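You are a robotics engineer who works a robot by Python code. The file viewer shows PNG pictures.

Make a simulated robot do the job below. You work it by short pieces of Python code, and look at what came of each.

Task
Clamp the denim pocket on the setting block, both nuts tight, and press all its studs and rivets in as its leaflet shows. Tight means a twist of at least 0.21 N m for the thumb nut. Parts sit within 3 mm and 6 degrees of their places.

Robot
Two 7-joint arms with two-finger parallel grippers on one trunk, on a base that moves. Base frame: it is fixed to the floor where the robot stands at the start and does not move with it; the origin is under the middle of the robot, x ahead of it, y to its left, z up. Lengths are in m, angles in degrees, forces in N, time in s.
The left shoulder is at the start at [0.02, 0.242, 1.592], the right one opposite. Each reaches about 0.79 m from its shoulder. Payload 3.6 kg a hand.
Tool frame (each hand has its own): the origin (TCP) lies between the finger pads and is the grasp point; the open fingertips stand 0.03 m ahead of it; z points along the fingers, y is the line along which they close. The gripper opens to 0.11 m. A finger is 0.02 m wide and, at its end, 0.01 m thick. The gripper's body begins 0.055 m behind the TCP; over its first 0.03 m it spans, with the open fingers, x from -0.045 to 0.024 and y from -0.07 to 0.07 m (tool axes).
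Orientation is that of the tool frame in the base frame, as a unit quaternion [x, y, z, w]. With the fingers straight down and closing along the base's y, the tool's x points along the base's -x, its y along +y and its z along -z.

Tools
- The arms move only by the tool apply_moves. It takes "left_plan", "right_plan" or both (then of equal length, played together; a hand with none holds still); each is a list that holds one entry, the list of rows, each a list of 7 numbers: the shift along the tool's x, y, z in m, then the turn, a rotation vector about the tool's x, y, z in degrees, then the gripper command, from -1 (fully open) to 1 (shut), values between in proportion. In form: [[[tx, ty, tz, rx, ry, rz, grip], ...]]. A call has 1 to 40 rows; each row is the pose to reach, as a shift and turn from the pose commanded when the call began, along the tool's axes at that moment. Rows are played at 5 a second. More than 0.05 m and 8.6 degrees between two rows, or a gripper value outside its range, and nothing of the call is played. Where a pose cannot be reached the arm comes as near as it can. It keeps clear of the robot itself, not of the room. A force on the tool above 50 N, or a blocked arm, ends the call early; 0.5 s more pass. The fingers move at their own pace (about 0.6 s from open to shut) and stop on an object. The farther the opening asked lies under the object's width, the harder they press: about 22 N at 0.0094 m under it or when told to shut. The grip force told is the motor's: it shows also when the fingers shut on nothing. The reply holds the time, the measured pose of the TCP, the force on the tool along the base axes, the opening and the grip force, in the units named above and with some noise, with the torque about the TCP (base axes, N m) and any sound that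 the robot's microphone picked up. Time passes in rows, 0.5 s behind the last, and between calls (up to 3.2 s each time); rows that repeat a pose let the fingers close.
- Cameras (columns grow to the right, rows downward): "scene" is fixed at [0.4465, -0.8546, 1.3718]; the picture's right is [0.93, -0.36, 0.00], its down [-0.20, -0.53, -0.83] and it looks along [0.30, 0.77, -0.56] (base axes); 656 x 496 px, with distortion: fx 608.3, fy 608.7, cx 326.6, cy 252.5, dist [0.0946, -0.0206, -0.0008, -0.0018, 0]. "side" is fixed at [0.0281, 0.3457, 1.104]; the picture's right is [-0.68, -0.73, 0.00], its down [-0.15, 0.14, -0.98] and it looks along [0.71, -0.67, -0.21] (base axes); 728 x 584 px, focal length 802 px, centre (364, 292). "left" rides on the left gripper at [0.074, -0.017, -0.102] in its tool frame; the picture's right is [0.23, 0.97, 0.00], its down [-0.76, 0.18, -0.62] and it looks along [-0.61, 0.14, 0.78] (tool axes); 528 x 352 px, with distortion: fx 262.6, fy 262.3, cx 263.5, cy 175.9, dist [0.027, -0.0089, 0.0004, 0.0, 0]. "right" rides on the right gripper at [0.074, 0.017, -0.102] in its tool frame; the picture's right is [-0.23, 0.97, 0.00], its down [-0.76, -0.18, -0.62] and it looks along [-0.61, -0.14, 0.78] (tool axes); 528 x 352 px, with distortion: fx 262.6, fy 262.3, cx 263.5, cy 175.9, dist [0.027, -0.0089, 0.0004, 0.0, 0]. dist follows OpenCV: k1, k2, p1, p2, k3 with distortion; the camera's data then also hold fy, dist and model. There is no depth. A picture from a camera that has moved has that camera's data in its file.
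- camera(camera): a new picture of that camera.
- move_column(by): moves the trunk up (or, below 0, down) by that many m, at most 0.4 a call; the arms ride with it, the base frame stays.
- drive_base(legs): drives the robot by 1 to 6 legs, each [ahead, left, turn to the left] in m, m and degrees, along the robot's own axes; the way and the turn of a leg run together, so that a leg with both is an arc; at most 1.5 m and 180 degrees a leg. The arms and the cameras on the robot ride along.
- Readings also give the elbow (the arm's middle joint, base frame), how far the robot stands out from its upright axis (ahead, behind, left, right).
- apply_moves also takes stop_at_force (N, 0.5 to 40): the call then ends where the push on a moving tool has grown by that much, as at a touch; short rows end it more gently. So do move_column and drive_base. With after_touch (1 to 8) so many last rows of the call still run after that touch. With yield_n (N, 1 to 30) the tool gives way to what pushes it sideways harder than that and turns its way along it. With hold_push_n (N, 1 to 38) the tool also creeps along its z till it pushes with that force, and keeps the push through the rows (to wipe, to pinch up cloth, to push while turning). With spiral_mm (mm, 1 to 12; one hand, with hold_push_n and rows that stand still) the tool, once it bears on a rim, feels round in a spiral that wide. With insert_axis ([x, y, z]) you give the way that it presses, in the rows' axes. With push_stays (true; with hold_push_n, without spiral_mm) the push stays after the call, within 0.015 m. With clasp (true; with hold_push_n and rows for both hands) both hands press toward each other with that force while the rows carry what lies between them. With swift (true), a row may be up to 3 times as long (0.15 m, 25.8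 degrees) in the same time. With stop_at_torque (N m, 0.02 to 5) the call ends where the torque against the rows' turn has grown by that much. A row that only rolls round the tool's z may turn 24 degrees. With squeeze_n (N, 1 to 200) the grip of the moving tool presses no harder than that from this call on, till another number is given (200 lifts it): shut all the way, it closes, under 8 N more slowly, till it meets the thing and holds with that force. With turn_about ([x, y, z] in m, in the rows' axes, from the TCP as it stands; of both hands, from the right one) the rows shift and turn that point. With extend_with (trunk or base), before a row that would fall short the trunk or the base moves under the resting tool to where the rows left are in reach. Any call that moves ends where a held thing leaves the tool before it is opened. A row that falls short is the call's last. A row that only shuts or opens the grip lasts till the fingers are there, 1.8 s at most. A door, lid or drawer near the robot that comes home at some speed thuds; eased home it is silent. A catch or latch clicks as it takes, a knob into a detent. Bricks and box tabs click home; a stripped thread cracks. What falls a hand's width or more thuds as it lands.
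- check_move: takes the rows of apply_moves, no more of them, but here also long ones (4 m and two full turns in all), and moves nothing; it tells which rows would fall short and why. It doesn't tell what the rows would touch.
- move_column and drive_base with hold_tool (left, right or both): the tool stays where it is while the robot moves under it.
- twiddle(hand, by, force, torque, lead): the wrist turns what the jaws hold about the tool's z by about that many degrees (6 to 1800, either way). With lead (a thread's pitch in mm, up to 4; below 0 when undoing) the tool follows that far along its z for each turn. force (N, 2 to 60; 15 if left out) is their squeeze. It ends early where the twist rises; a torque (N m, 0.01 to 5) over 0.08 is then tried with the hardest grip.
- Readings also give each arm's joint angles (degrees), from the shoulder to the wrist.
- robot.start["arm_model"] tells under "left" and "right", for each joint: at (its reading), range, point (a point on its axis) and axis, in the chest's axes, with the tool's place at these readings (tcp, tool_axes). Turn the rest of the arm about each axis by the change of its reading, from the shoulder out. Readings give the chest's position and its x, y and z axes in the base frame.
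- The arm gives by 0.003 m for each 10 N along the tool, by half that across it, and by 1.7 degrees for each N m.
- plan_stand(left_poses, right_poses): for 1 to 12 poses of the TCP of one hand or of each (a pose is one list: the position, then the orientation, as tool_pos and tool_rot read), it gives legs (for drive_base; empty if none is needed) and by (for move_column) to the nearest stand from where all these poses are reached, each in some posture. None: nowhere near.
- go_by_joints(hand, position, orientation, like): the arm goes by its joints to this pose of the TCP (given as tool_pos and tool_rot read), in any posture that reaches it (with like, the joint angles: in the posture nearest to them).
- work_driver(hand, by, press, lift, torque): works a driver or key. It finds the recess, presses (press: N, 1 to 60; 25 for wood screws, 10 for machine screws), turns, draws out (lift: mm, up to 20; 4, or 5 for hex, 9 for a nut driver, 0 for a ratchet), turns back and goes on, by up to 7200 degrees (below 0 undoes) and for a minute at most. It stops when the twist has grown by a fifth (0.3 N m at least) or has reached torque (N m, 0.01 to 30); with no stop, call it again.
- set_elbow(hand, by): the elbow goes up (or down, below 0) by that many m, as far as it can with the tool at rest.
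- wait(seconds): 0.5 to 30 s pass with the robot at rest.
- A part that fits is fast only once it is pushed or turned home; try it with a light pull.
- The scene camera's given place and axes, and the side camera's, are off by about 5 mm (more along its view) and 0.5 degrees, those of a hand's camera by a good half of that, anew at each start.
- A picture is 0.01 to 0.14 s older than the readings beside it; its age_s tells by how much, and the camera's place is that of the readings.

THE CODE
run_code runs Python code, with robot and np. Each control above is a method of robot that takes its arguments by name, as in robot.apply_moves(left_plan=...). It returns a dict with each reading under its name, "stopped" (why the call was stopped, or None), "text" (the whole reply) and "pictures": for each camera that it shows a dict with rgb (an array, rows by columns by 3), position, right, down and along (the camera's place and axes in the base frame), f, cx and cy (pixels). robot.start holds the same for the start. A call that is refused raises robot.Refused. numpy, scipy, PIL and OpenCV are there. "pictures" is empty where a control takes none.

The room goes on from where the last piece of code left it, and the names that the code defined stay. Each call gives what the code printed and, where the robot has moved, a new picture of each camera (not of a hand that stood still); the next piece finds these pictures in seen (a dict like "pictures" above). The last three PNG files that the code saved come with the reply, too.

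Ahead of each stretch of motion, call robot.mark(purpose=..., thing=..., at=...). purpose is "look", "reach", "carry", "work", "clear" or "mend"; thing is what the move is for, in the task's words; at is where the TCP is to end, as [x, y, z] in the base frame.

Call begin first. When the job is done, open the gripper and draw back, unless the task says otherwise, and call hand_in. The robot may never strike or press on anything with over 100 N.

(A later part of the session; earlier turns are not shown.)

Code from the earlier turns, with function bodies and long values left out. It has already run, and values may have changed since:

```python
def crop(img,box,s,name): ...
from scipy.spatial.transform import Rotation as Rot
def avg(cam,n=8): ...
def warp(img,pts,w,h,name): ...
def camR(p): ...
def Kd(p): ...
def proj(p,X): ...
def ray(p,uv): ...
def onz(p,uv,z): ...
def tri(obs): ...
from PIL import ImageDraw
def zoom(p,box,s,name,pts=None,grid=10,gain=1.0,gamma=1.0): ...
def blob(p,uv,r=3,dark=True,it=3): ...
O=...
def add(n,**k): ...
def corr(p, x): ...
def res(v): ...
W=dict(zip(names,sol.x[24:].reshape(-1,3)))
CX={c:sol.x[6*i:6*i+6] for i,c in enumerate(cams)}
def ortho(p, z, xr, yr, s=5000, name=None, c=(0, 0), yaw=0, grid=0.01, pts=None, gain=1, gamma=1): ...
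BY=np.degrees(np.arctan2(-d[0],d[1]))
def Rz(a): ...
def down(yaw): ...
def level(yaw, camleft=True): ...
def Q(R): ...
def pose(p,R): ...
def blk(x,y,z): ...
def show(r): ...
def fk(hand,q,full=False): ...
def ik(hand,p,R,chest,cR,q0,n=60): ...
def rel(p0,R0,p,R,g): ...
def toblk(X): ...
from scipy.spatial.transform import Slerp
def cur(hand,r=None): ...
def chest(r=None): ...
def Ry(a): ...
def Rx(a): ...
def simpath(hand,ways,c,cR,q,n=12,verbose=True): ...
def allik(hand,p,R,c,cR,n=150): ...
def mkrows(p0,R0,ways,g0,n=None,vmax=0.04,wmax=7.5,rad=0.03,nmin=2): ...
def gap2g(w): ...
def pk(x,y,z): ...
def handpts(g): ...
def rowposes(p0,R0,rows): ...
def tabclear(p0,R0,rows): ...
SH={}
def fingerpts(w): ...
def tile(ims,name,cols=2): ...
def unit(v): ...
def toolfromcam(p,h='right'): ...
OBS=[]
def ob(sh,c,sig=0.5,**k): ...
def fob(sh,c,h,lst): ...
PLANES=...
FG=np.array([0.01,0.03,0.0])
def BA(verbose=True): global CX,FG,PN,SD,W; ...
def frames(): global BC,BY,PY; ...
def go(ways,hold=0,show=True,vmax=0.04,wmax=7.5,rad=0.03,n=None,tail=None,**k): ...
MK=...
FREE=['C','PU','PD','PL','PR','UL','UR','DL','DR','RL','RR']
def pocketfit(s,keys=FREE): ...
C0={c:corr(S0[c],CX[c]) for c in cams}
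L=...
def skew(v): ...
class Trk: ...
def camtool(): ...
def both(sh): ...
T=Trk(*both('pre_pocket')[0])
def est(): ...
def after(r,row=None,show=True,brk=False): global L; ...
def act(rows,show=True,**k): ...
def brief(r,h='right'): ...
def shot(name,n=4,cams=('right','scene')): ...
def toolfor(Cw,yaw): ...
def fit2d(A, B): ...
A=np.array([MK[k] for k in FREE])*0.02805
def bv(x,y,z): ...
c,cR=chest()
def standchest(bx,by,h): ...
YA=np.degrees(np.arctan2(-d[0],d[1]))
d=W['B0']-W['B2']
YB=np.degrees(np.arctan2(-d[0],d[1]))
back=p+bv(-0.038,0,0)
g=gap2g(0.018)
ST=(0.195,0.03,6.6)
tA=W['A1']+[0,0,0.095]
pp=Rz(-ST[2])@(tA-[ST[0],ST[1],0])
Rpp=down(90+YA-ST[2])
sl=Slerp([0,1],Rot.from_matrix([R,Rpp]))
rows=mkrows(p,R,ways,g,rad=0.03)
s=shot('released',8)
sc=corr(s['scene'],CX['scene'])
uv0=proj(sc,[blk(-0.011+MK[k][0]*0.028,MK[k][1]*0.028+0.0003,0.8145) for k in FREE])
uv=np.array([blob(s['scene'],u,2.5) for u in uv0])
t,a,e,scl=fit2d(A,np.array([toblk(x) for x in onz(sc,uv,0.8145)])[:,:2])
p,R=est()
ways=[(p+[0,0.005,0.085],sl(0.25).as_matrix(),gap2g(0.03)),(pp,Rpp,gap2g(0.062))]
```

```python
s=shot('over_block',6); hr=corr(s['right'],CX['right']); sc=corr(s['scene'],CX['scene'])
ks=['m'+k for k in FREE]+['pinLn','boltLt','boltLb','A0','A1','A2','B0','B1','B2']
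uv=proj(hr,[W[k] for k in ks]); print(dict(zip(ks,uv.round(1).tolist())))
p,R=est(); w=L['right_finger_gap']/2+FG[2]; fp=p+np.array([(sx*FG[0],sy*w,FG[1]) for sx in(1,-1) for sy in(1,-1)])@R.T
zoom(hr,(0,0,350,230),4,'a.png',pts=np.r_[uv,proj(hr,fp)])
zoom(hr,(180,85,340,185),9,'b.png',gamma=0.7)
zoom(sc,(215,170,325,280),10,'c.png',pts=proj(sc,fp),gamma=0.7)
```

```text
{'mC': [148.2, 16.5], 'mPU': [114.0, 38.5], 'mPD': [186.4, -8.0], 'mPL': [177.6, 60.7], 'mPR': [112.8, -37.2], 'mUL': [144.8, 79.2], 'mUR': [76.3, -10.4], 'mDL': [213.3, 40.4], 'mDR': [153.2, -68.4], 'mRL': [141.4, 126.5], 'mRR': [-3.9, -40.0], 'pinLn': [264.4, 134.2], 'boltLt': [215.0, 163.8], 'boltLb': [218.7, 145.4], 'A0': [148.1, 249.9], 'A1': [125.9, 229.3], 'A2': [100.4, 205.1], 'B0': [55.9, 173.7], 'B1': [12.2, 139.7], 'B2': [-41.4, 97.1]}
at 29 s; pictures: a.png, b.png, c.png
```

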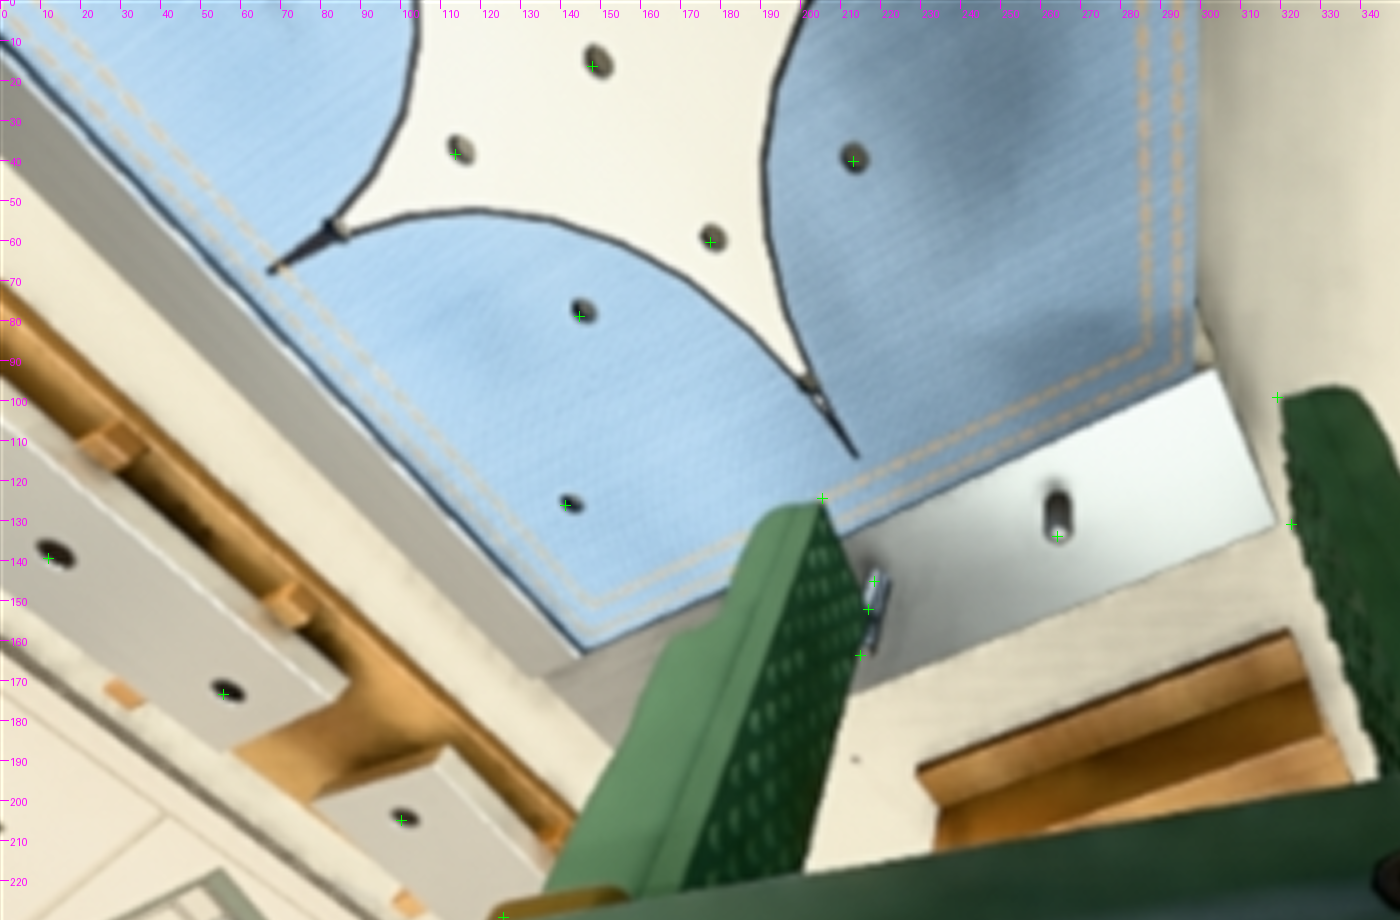

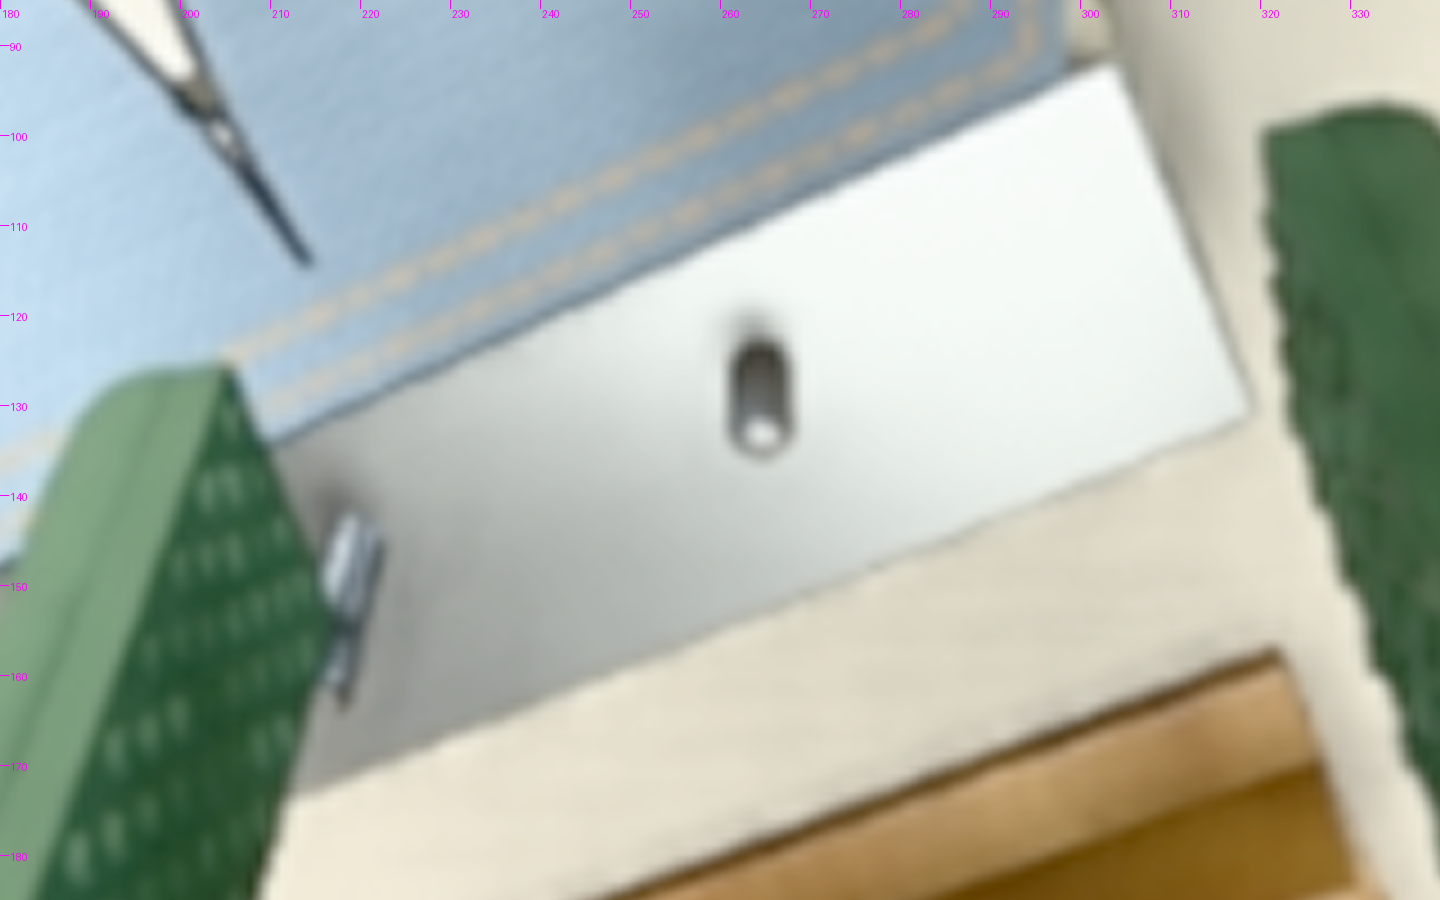

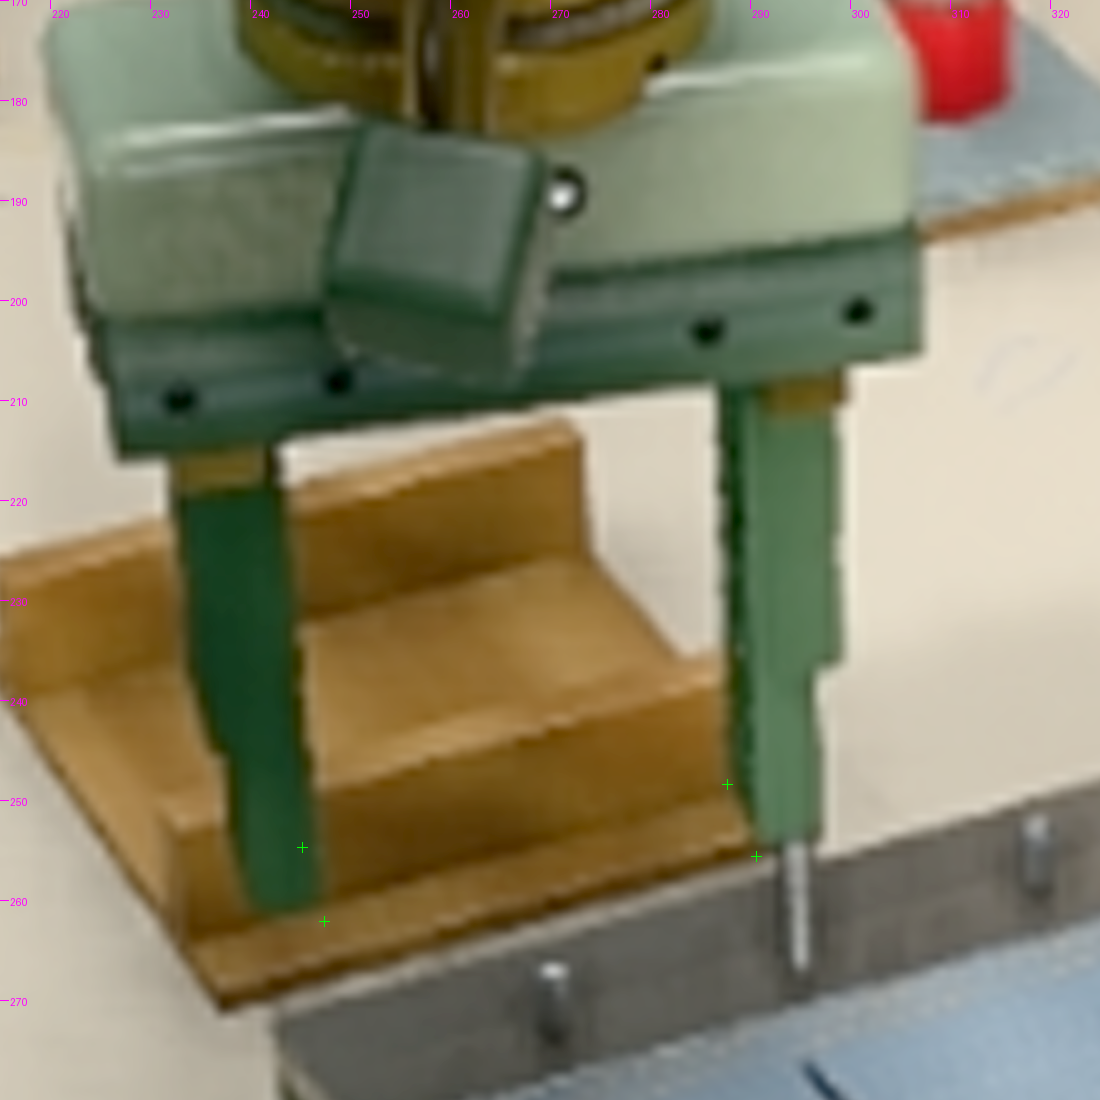

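```python
def blob2(p,uv,r=6,it=3,frac=0.45,chan=None):
    g=p.get('f32',p['rgb'].astype(float)); g=g.mean(2) if chan is None else chan(g)
    u,v=uv
    for i in range(it):
        R_=int(r+3); x0=int(round(u))-R_; y0=int(round(v))-R_
        if x0<0 or y0<0 or x0+2*R_+1>g.shape[1] or y0+2*R_+1>g.shape[0]: return None
        w=g[y0:y0+2*R_+1,x0:x0+2*R_+1]; yy,xx=np.mgrid[y0:y0+2*R_+1,x0:x0+2*R_+1]
        d=np.hypot(xx-u,yy-v); bg=np.median(w[(d>r)&(d<r+2)])
        m=np.where(d<=r,bg-w,0); m=np.clip((m/m.max()-0.12)/frac,0,1)
        u,v=(m*xx).sum()/m.sum(),(m*yy).sum()/m.sum()
    return np.array([u,v])
def addobs(sh,keys,r=6,sig=0.3,cam='right'):
    p=corr(SH[sh][cam],CX[cam]); out={}
    for k in keys:
        u0=proj(p,W[k])[0]; u=blob2(p,u0,r)
        if u is None: continue
        out[k]=(u-u0).round(1).tolist(); OBS.append((sh,cam,k,u,sig))
    print(out)
addobs('over_block',['mC','mPU','mPL','mUL','mDL','mRL']); addobs('over_block',['A2','B0','B1'],r=7,sig=0.5)
ob('over_block','right',0.6,pinLn=(264.6,133.6),boltLb=(219.4,145.2))
fob('over_block','right','right',[(1,-1,(205.4,125.2)),(1,1,(320.1,99.5))])
fob('over_block','scene','right',[(1,-1,(290.8,254.8)),(1,1,(247.3,261))])
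PLANES.append((['m'+k for k in FREE],0.0001))
BA(); frames()
for k in['mC','boltLt','boltRt','boltLb','pinLn','A1','B1','nutA','K1']: print(k,W[k].round(4),(SD[k]*1000).round(1))
robot.mark(purpose='reach',thing='left clamp bar',at=(W['A1']+[0,0,0.095]).tolist())
r=robot.drive_base(legs=[[0.197,0.019,6.6]]); after(r); print(r['text'])
```

```text
{'mC': [1.2, -1.1], 'mPU': [1.1, -1.1], 'mPL': [0.7, -1.2], 'mUL': [1.0, -1.4], 'mDL': [0.2, -0.9], 'mRL': [1.5, -0.5]}
{'A2': [1.0, -0.9], 'B0': [1.2, -1.1], 'B1': [1.9, -1.5]}
scene [ -2.9 -10.3   5.4] [ 0.26 -0.47  0.07] sd [1.5 1.6 2. ] [0.09 0.09 0.09]
side [4.4 0.9 2.4] [-0.08  0.2   0.46] sd [1.  0.9 1.2] [0.07 0.08 0.06]
left [2.1 1.5 3.8] [ 0.18 -0.26 -0.05] sd [0.4 0.5 0.7] [0.11 0.12 0.1 ]
right [0.6 3.5 1. ] [ 0.26  0.51 -0.03] sd [0.4 0.5 0.7] [0.12 0.12 0.1 ]
finger [ 9.59492148 29.51386712  0.92295807] cost 42.72015767709 453
  big ('start', 'scene', ('right', -1, -1)) [-0.1 -0.8]
  big ('pre_pocket', 'right', ('right', 1, 1)) [0.5 0.8]
[ 0.70069939 -0.19957739  0.83098999] 6.57635142600731 9.510192907231414
mC [ 0.6896 -0.2006  0.8144] [0.5 0.5 0.6]
boltLt [ 0.6893 -0.1022  0.8388] [0.8 0.8 0.7]
boltRt [ 0.7118 -0.297   0.8389] [0.8 0.8 0.7]
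boltLb [ 0.6897 -0.1027  0.8138] [0.6 0.6 0.7]
pinLn [ 0.6478 -0.1075  0.827 ] [0.5 0.6 0.6]
A1 [ 0.8448 -0.0286  0.8018] [1.  0.9 0.7]
B1 [ 0.8598 -0.1606  0.8018] [1.  0.7 0.7]
nutA [ 0.8765 -0.2507  0.8012] [1.1 0.9 0.8]
K1 [ 0.6373 -0.376   0.8156] [0.7 0.9 0.7]
t 32.0 stop None | pos [ 0.844  -0.0281  0.8978] F [0.0, 1.1, -0.7]  T [0.01, -0.02, 0.0] gap 0.0619 gf 0.1 q [114.6, 17.0, -110.4, 63.4, 135.4, -95.0, -12.3]
   est blk [161.7 153.9 898.1] meas blk [161.8 153.9 898.1] rot vs down [-1.400e-01 -4.000e-02  8.415e+01] innov [205.3 104.8   0.4] [-0.3 -0.1  0.7]
clock: 32.0
left_tool_pos: [0.3185, 0.4479, 0.6206]
left_tool_rot: [-0.057, 0.998, 0.001, 0.0]
left_contact_force: [-0.4, 0.2, 0.0]
left_ft_torque: [0.02, -0.02, -0.01]
left_finger_gap: 0.1103
left_finger_force: 0.0
left_joint angles: [-48.9, 49.9, 10.1, 126.1, 54.5, -71.5, 44.1]
left_elbow: [0.0848, 0.5061, 0.9725]
right_tool_pos: [0.844, -0.0281, 0.8978]
right_tool_rot: [0.712, -0.702, 0.001, 0.0]
right_contact_force: [0.0, 1.1, -0.7]
right_ft_torque: [0.01, -0.02, 0.0]
right_finger_gap: 0.0619
right_finger_force: 0.1
right_joint angles: [114.6, 17.0, -110.4, 63.4, 135.4, -95.0, -12.3]
right_elbow: [0.6353, -0.2301, 1.1328]
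trunk travel left (down, up): [-0.206, 0.558]
robot x, y, heading: [0.1953, 0.0319, 6.8]
stands out: [0.696, 0.311, 0.56, 0.384]
chest position: [0.282, 0.0408, 1.0926]
chest axes: [[0.9631, 0.1117, -0.2449], [-0.1152, 0.9933, 0.0], [0.2433, 0.0282, 0.9695]]
at 32 s; pictures: scene, right, left, side
```

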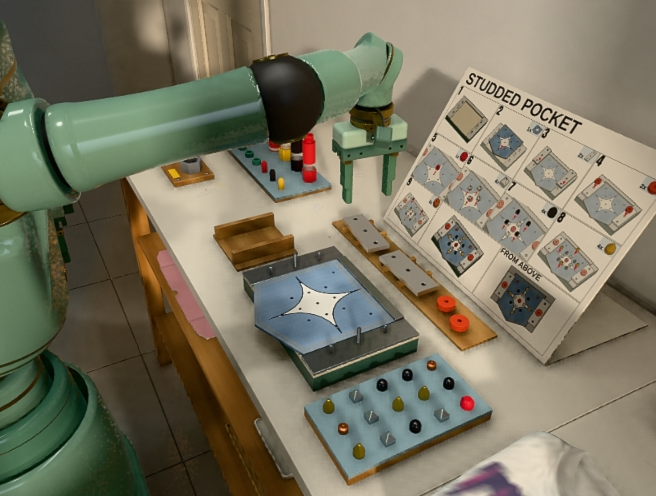

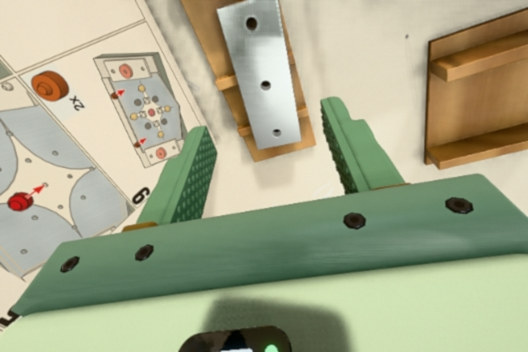

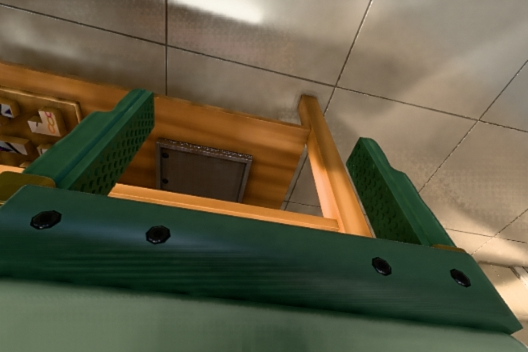

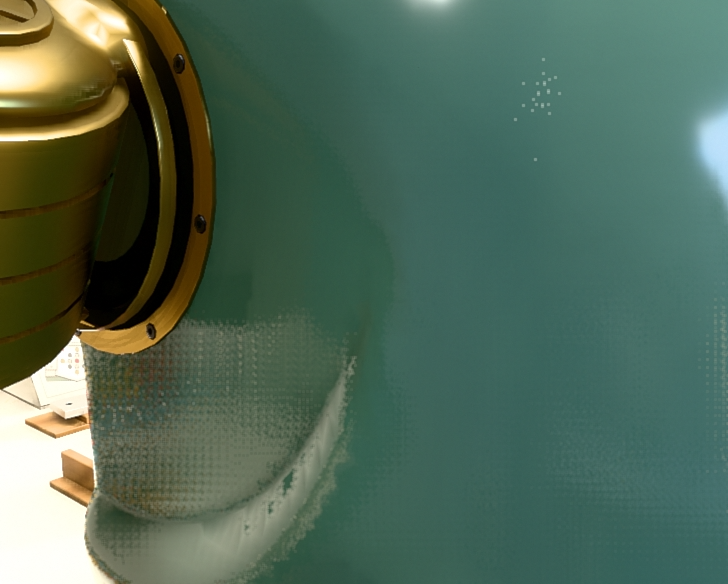

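```python
s=shot('over_A',6); hr=corr(s['right'],CX['right']); sc=corr(s['scene'],CX['scene'])
ks=['A0','A1','A2','board','lfNL']; uv=proj(hr,[W[k] for k in ks]); print(dict(zip(ks,uv.round(1).tolist())))
p,R=est(); w=L['right_finger_gap']/2+FG[2]; fp=p+np.array([(sx*FG[0],sy*w,FG[1]) for sx in(1,-1) for sy in(1,-1)])@R.T
zoom(hr,(170,0,350,180),7,'a.png',pts=np.r_[uv,proj(hr,fp)])
zoom(hr,(0,30,200,290),5,'b.png')
zoom(sc,(320,110,420,220),10,'c.png',pts=proj(sc,fp),gamma=0.7)
```

```text
{'A0': [275.3, 132.8], 'A1': [263.8, 85.4], 'A2': [249.7, 24.0], 'board': [314.4, 142.0], 'lfNL': [214.0, 141.1]}
at 32 s; pictures: a.png, b.png, c.png
```

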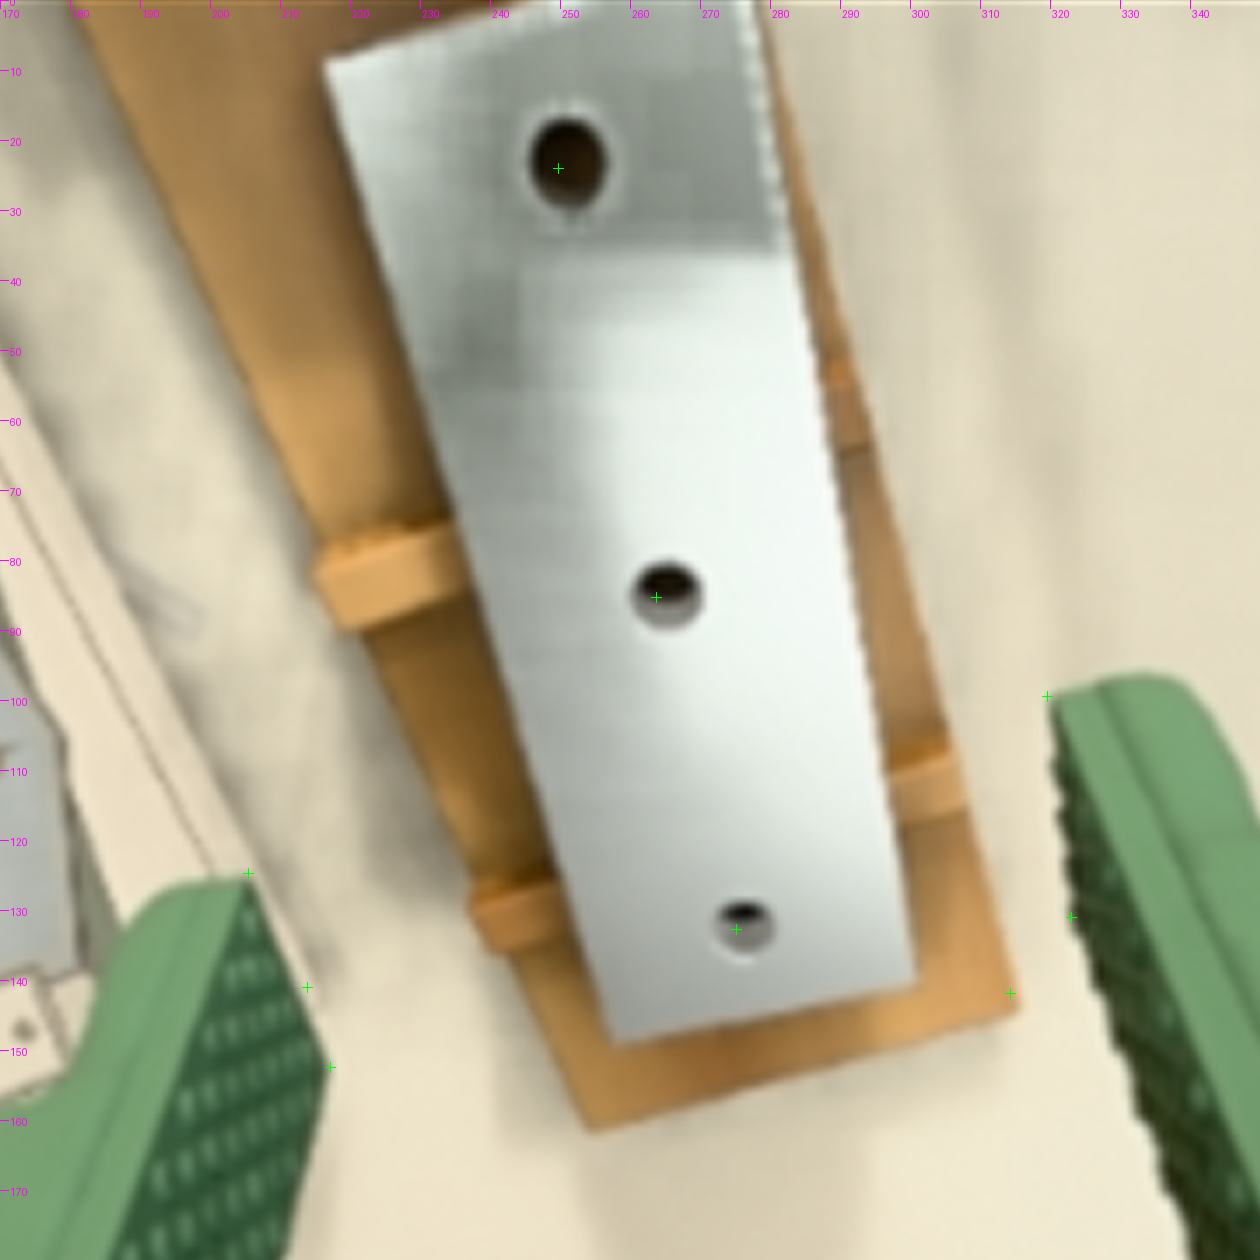

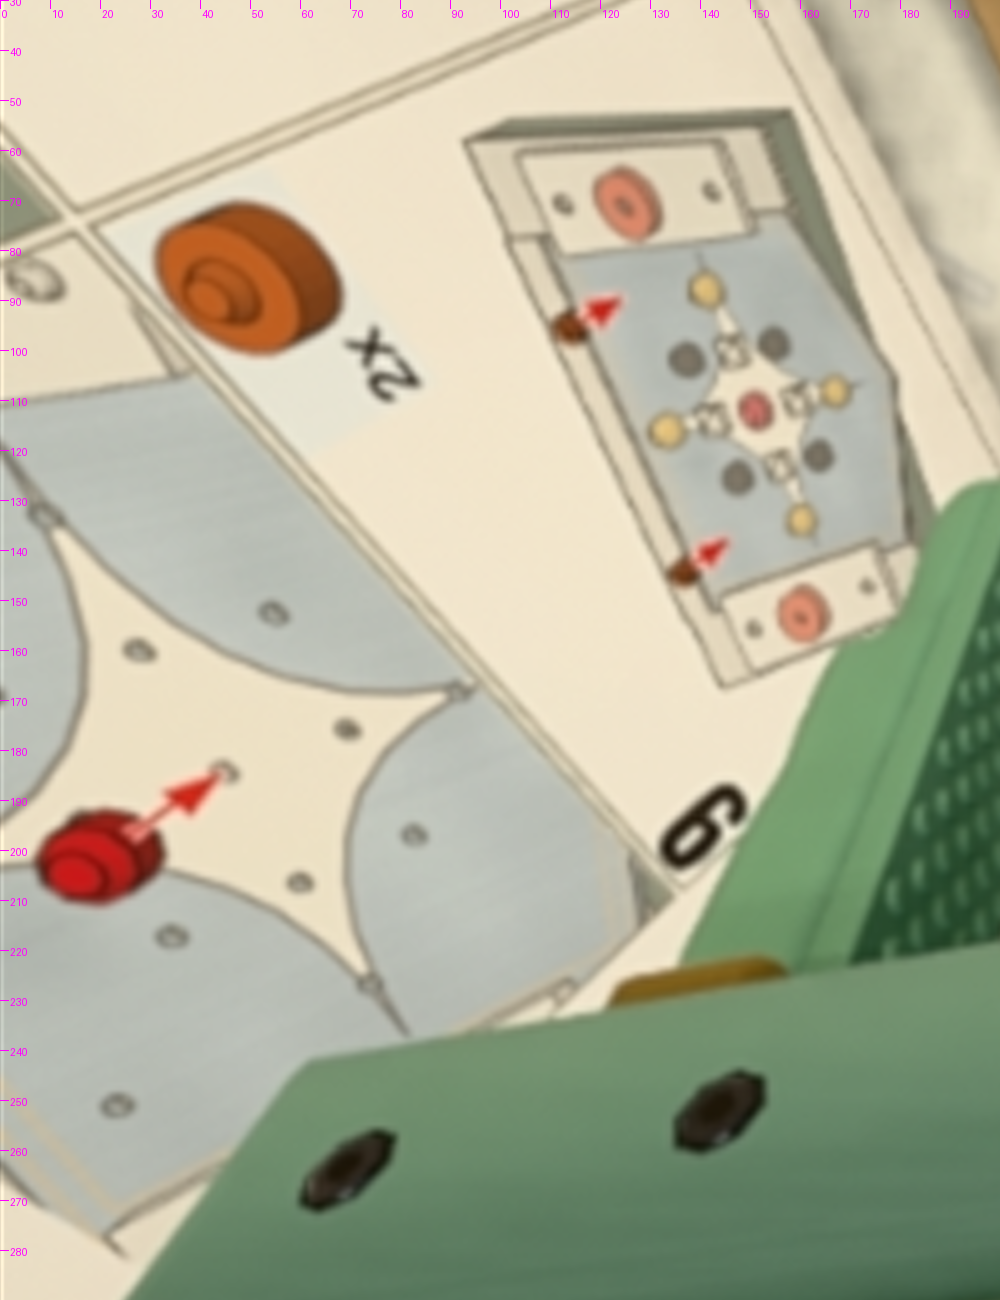

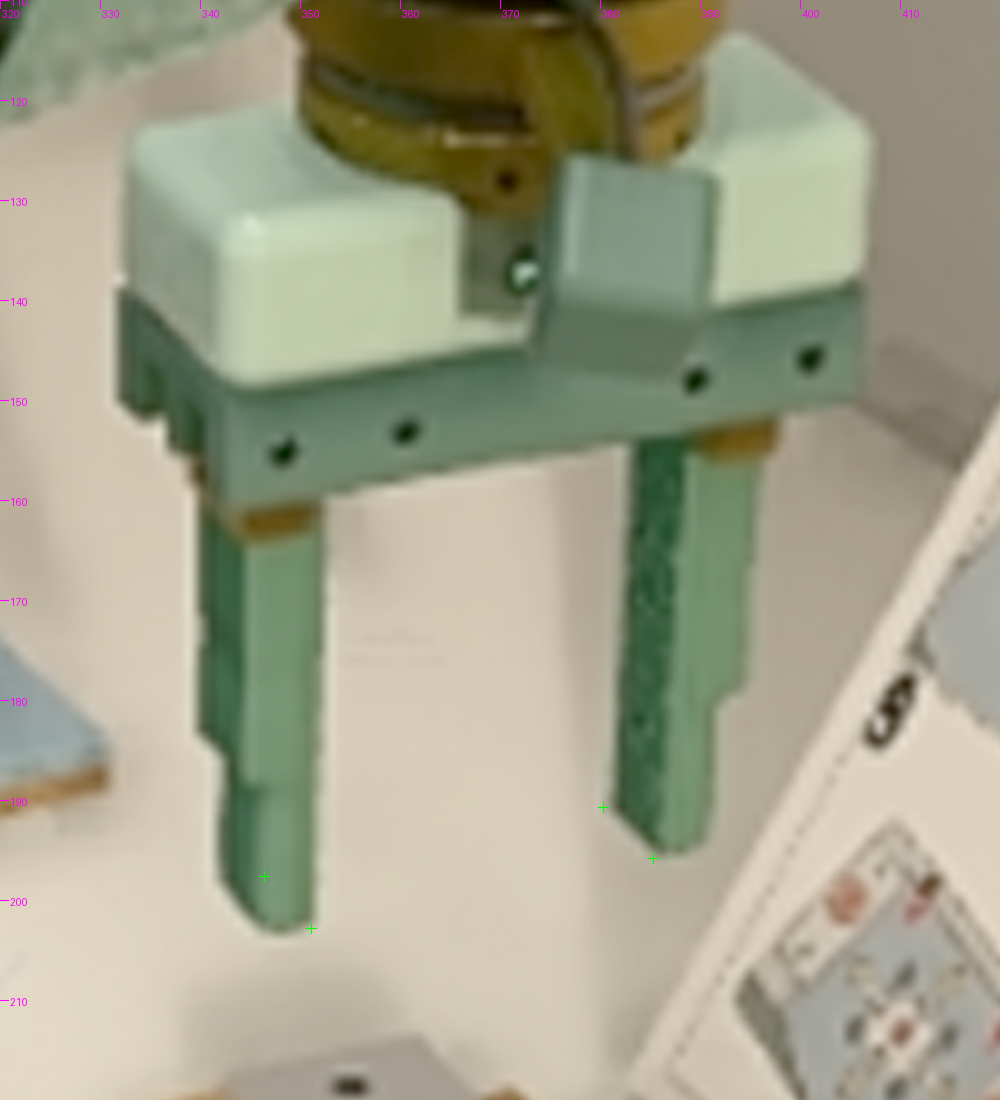

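```python
ob('over_A','right',0.3,A2=(251.1,23.2),A1=(265.3,85.0),A0=(276.3,132.4))
fob('over_A','scene','right',[(1,1,(351.2,202.4)),(1,-1,(386.0,195.3)),(-1,-1,(381.2,190.5))])
BA(); frames()
def barframe(n):
    d=W[n+'0']-W[n+'2']; return (W[n+'0']+W[n+'1']+W[n+'2'])/3,np.degrees(np.arctan2(-d[0],d[1])),np.linalg.norm(d)
print(barframe('A'),barframe('B'))
hr=corr(s['right'],CX['right']); cA,YA,_=barframe('A')
Xh=onz(hr,[(276.3,132.4),(265.3,85),(251.1,23.2)],cA[2]); print(Xh,np.degrees(np.arctan2(-(Xh[0]-Xh[2])[0],(Xh[0]-Xh[2])[1])))
Xc=onz(hr,[(216.3,8.7),(257.7,149.5),(301.2,140.6)],cA[2]); print((Xc-Xh.mean(0))@Rz(YA))
tg=np.r_[Xh.mean(0)[:2],cA[2]+0.0232]; RA=down(90+np.degrees(np.arctan2(-(Xh[0]-Xh[2])[0],(Xh[0]-Xh[2])[1])))
robot.mark(purpose='reach',thing='left clamp bar',at=tg.tolist())
r=go([(tg+[0,0,0.025],RA,gap2g(0.054)),(tg,RA,gap2g(0.052))],vmax=0.02,tail=[1.0])
```

```text
scene [ -3.  -10.1   6.6] [ 0.25 -0.45  0.05] sd [1.5 1.6 1.8] [0.09 0.09 0.08]
side [4.4 0.8 3. ] [-0.06  0.19  0.48] sd [0.9 0.9 1. ] [0.07 0.07 0.05]
left [2.2 1.5 3.9] [ 0.16 -0.25 -0.05] sd [0.4 0.5 0.6] [0.1  0.11 0.09]
right [0.6 3.6 1.1] [ 0.21  0.49 -0.04] sd [0.3 0.5 0.6] [0.11 0.11 0.1 ]
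finger [ 9.58390313 29.46076074  0.89967969] cost 44.582356749139215 471
  big ('start', 'scene', ('right', -1, -1)) [-0.2 -0.8]
  big ('pre_pocket', 'right', ('right', 1, 1)) [0.5 0.9]
[ 0.70025006 -0.19957534  0.83105275] 6.564419986740967 9.502179433891449
(array([ 0.84379223, -0.02858451,  0.80183552]), np.float64(0.4974489412053961), np.float64(0.08381900781189758)) (array([ 0.85906  , -0.1606573,  0.8018577]), np.float64(6.729660047310084), np.float64(0.08394561068861979))
[[ 0.8431591   0.01323494  0.80183552]
 [ 0.84355903 -0.02864861  0.80183552]
 [ 0.84389521 -0.07053614  0.80183552]] 0.50345464009242
[[ 0.0196786  -0.05472325  0.        ]
 [ 0.01981289  0.05523589  0.        ]
 [-0.01968327  0.05480144  0.        ]]
t 34.7 stop None | pos [ 0.8439 -0.0288  0.8259] F [-0.5, -0.2, -0.7]  T [-0.01, -0.01, 0.0] gap 0.0391 gf 21.7 q [106.4, 16.3, -110.2, 61.3, 127.5, -88.1, -15.0]
   est blk [162.2 153.5 825.8] meas blk [162.6 153.6 826.6] rot vs down [4.000e-02 6.000e-02 8.391e+01] innov [ 0.4 -0.2  0.9] [0.9 0.7 1.9]
at 35 s; pictures: scene, right, side
```

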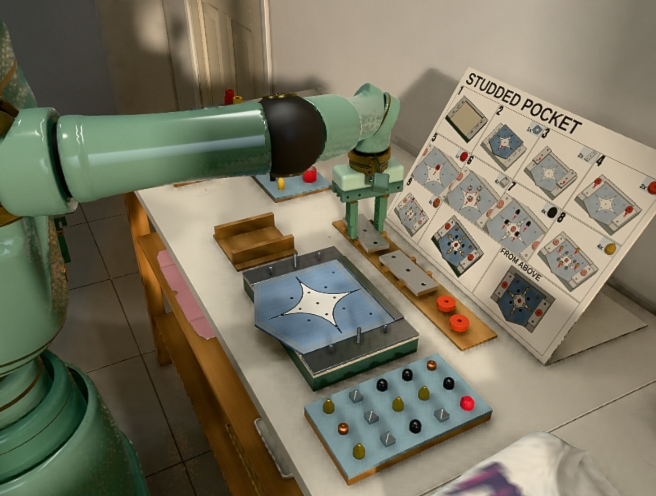

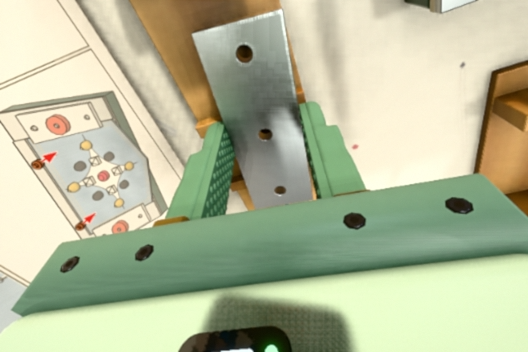

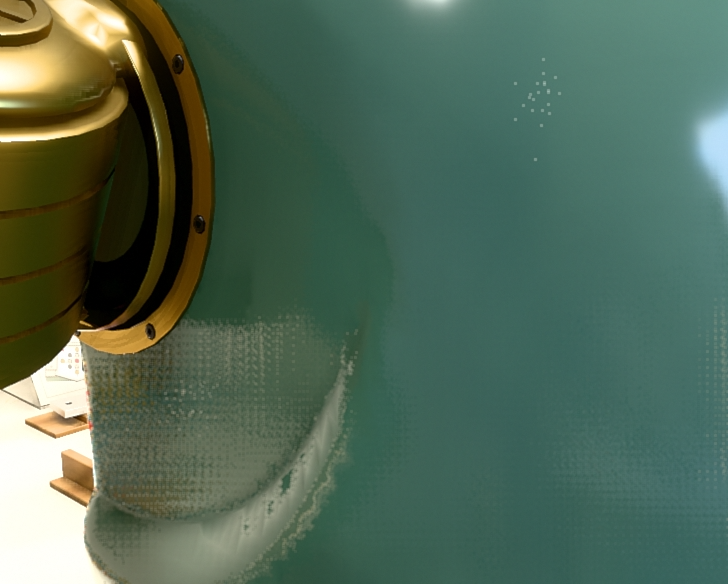

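```python
from scipy.ndimage import map_coordinates, gaussian_filter
from scipy.optimize import minimize
def samp(img,uv):
    return np.stack([map_coordinates(img[...,k],[uv[:,1],uv[:,0]],order=3,mode='nearest',prefilter=False) for k in range(3)],1)
from scipy.ndimage import spline_filter
def spl(p):
    if 'spl' not in p:
        f=p.get('f32',p['rgb']).astype(float); p['spl']=np.stack([spline_filter(f[...,k],3) for k in range(3)],-1)
    return p['spl']
def circfit(p,X0,r,fitr=True,sign=None,arc=(0,360),search=0.0015,dr=0.0003):
    img=spl(p); th=np.radians(np.linspace(arc[0],arc[1],48,endpoint=False)); U=np.stack([np.cos(th),np.sin(th),0*th],1); X0=np.array(X0,float)
    def f(v):
        c=X0+[v[0]*1e-3,v[1]*1e-3,0]; rr=r+(v[2]*1e-3 if fitr else 0)
        d=samp(img,proj(p,c+U*(rr+dr)))-samp(img,proj(p,c+U*(rr-dr)))
        g=np.linalg.norm(d,axis=1) if sign is None else np.clip(sign*d.sum(1),0,None)
        return -np.sqrt(g+1).mean()
    gs=np.arange(-search,search+1e-6,0.0005)*1e3
    best=min(([a,b,0] for a in gs for b in gs),key=f)
    v=minimize(f,best,method='Nelder-Mead',options=dict(xatol=0.01,fatol=1e-4,initial_simplex=np.array(best)+np.r_[np.zeros((1,3)),0.3*np.eye(3)])).x
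    return X0+[v[0]*1e-3,v[1]*1e-3,0],r+(v[2]*1e-3 if fitr else 0),-f(v)
def circ(X,r,n=16):
    th=np.linspace(0,2*np.pi,n,endpoint=False); return np.array(X)+r*np.stack([np.cos(th),np.sin(th),0*th],1)
def dots(im,box,s,uv,col=(0,255,0)):
    d=ImageDraw.Draw(im)
    for q in uv:
        a,b=(q[0]-box[0])*s,(q[1]-box[1])*s; d.ellipse([a-1,b-1,a+1,b+1],fill=col)
    return im
def inhand_bar(s,ztop_tool,name='a.png'):
    hr=corr(s['right'],CX['right']); p,R=toolfromcam(s['right']); out=[]; pts=[]
    for x in(0.042,0,-0.042):
        X,rr,q=circfit(hr,p+R@np.array([x,0,ztop_tool]),0.0036,sign=1); out.append(R.T@(X-p)); pts.append(proj(hr,circ(X,rr))); print((out[-1]*1000).round(2),round(rr*1000,2),round(q,1))
    box=(180,0,340,210); dots(zoom(hr,box,6,None),box,6,np.vstack(pts)).save(name)
    out=np.array(out); d=out[0]-out[2]; print('span',np.linalg.norm(d)*1000,'yaw',np.degrees(np.arctan2(d[1],d[0]))); return out
s=shot('grip_A',6); HB=inhand_bar(s,T.p[2]-0.8018)
```

```text
[41.55  0.24 24.04] 3.78 14.4
[-0.82  0.18 24.04] 3.58 10.0
[-43.13  -0.07  24.04] 3.61 10.3
span 84.68520598660832 yaw 0.2123408194373396
at 35 s; pictures: a.png
```

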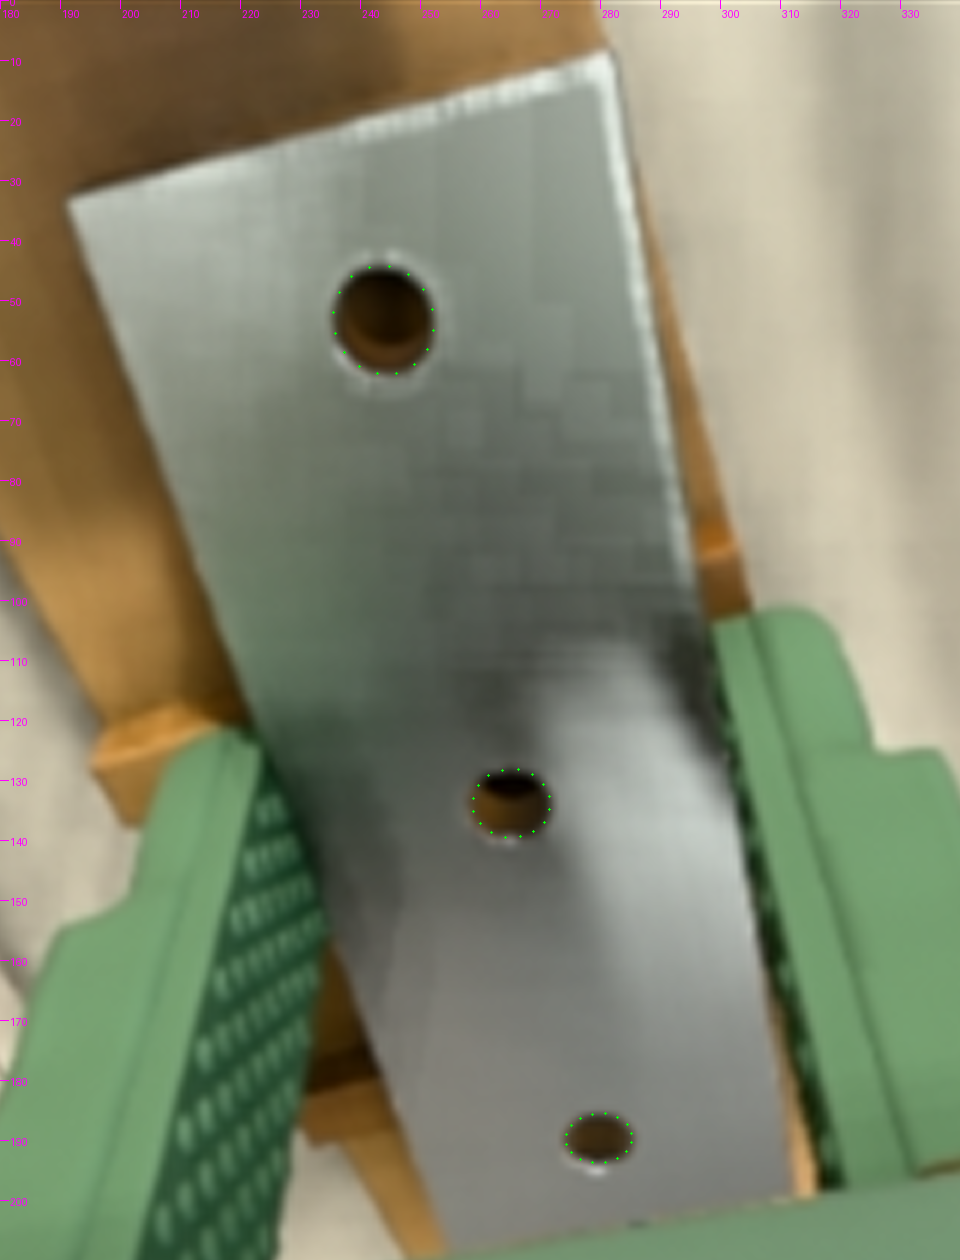

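```python
def barpose_tool(HB):
    # rescale along the rays so that the outer holes are 84 mm apart
    hr=corr(s['right'],CX['right']); p,R=toolfromcam(s['right']); c=R.T@(hr['position']-p)
    k=0.084/np.linalg.norm(HB[0]-HB[2]); H=c+(HB-c)*k; d=H[0]-H[2]; return H.mean(0),np.degrees(np.arctan2(d[1],d[0]))
hc,hy=barpose_tool(HB); print(hc*1000,hy)
hr=corr(s['right'],CX['right']); p,R=toolfromcam(s['right'])
for k,h in zip(['A2','A1','A0'],HB): OBS.append(('grip_A','right',k,proj(hr,p+R@h)[0],0.4))
BA(); frames(); hc,hy=barpose_tool(inhand_bar(s,T.p[2]-0.8018)); print(hc*1000,hy)
for k in['boltLt','boltLb','pinLn','pinLf','boltRt','boltRb','pinRn','pinRf','mC']: print(k,(toblk(W[k])*1000).round(1))
def bartarget(y,zb,dx=0,dy=0,dyaw=0):
    R=down(BY+dyaw)@Rz(-hy); return blk(dx,y+dy,zb+0.008)-R@hc,R
ph,Rh=bartarget(0.098,0.839+0.005)
p,R=est(); sl=Slerp([0,1],Rot.from_matrix([R,Rh]))
ways=[(p+[0,0,0.03],R,1),(p+[-0.035,-0.015,0.062],sl(0.2).as_matrix(),1),(ph+[0,0,0.014],Rh,1),(ph,Rh,1)]
robot.mark(purpose='carry',thing='left clamp bar',at=ph.tolist())
r=go(ways,vmax=0.025,rad=0.02)
```

```text
[-0.22682927  0.2538642  23.0059722 ] 0.21234081943734062
scene [-3.2 -9.9  7.2] [ 0.23 -0.46  0.08] sd [1.5 1.6 1.7] [0.09 0.09 0.08]
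side [4.5 0.9 3. ] [-0.07  0.2   0.47] sd [0.9 0.9 0.9] [0.07 0.07 0.05]
left [2.1 1.4 4. ] [ 0.17 -0.26 -0.04] sd [0.4 0.5 0.6] [0.1  0.1  0.09]
right [0.5 3.5 1.3] [ 0.24  0.47 -0.03] sd [0.3 0.4 0.6] [0.11 0.1  0.09]
finger [ 9.58076526 29.53572264  0.87269855] cost 46.38397724403716 483
  big ('start', 'scene', ('right', -1, -1)) [-0.2 -0.9]
  big ('pre_pocket', 'right', ('right', 1, 1)) [0.5 0.9]
[ 0.70023285 -0.1994172   0.8311177 ] 6.5626796641124265 9.50102106505001
[41.54  0.24 24.04] 3.78 14.4
[-0.76  0.18 24.04] 3.58 10.1
[-43.03  -0.05  24.04] 3.61 10.3
span 84.57956983066755 yaw 0.1938444143937467
[-0.26504685  0.23722436 23.16541542] 0.19384441439374583
boltLt [-2.00e-01  9.79e+01  8.39e+02]
boltLb [2.000e-01 9.740e+01 8.139e+02]
pinLn [-41.9  97.3 827.2]
pinLf [ 42.1  97.8 827.1]
boltRt [-1.000e-01 -9.790e+01  8.391e+02]
boltRb [-3.000e-01 -9.800e+01  8.141e+02]
pinRn [-42.1 -97.5 827.3]
pinRf [ 42.2 -97.6 827.1]
mC [-1.110e+01  2.000e-01  8.145e+02]
t 38.3 stop None | pos [ 0.6882 -0.102   0.8738] F [1.1, -0.3, -0.5]  T [-0.01, 0.02, -0.02] gap 0.0391 gf 21.8 q [129.9, 39.5, -125.6, 115.6, 122.2, -77.1, 89.2]
   est blk [-6.000e-01  9.800e+01  8.745e+02] meas blk [ -0.9  98.3 874. ] rot vs down [-0.02 -0.13  0.22] innov [-0.6  0.3 -1.4] [-0.7  0.6 -0.5]
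at 38 s; pictures: scene, right, side, a.png
```

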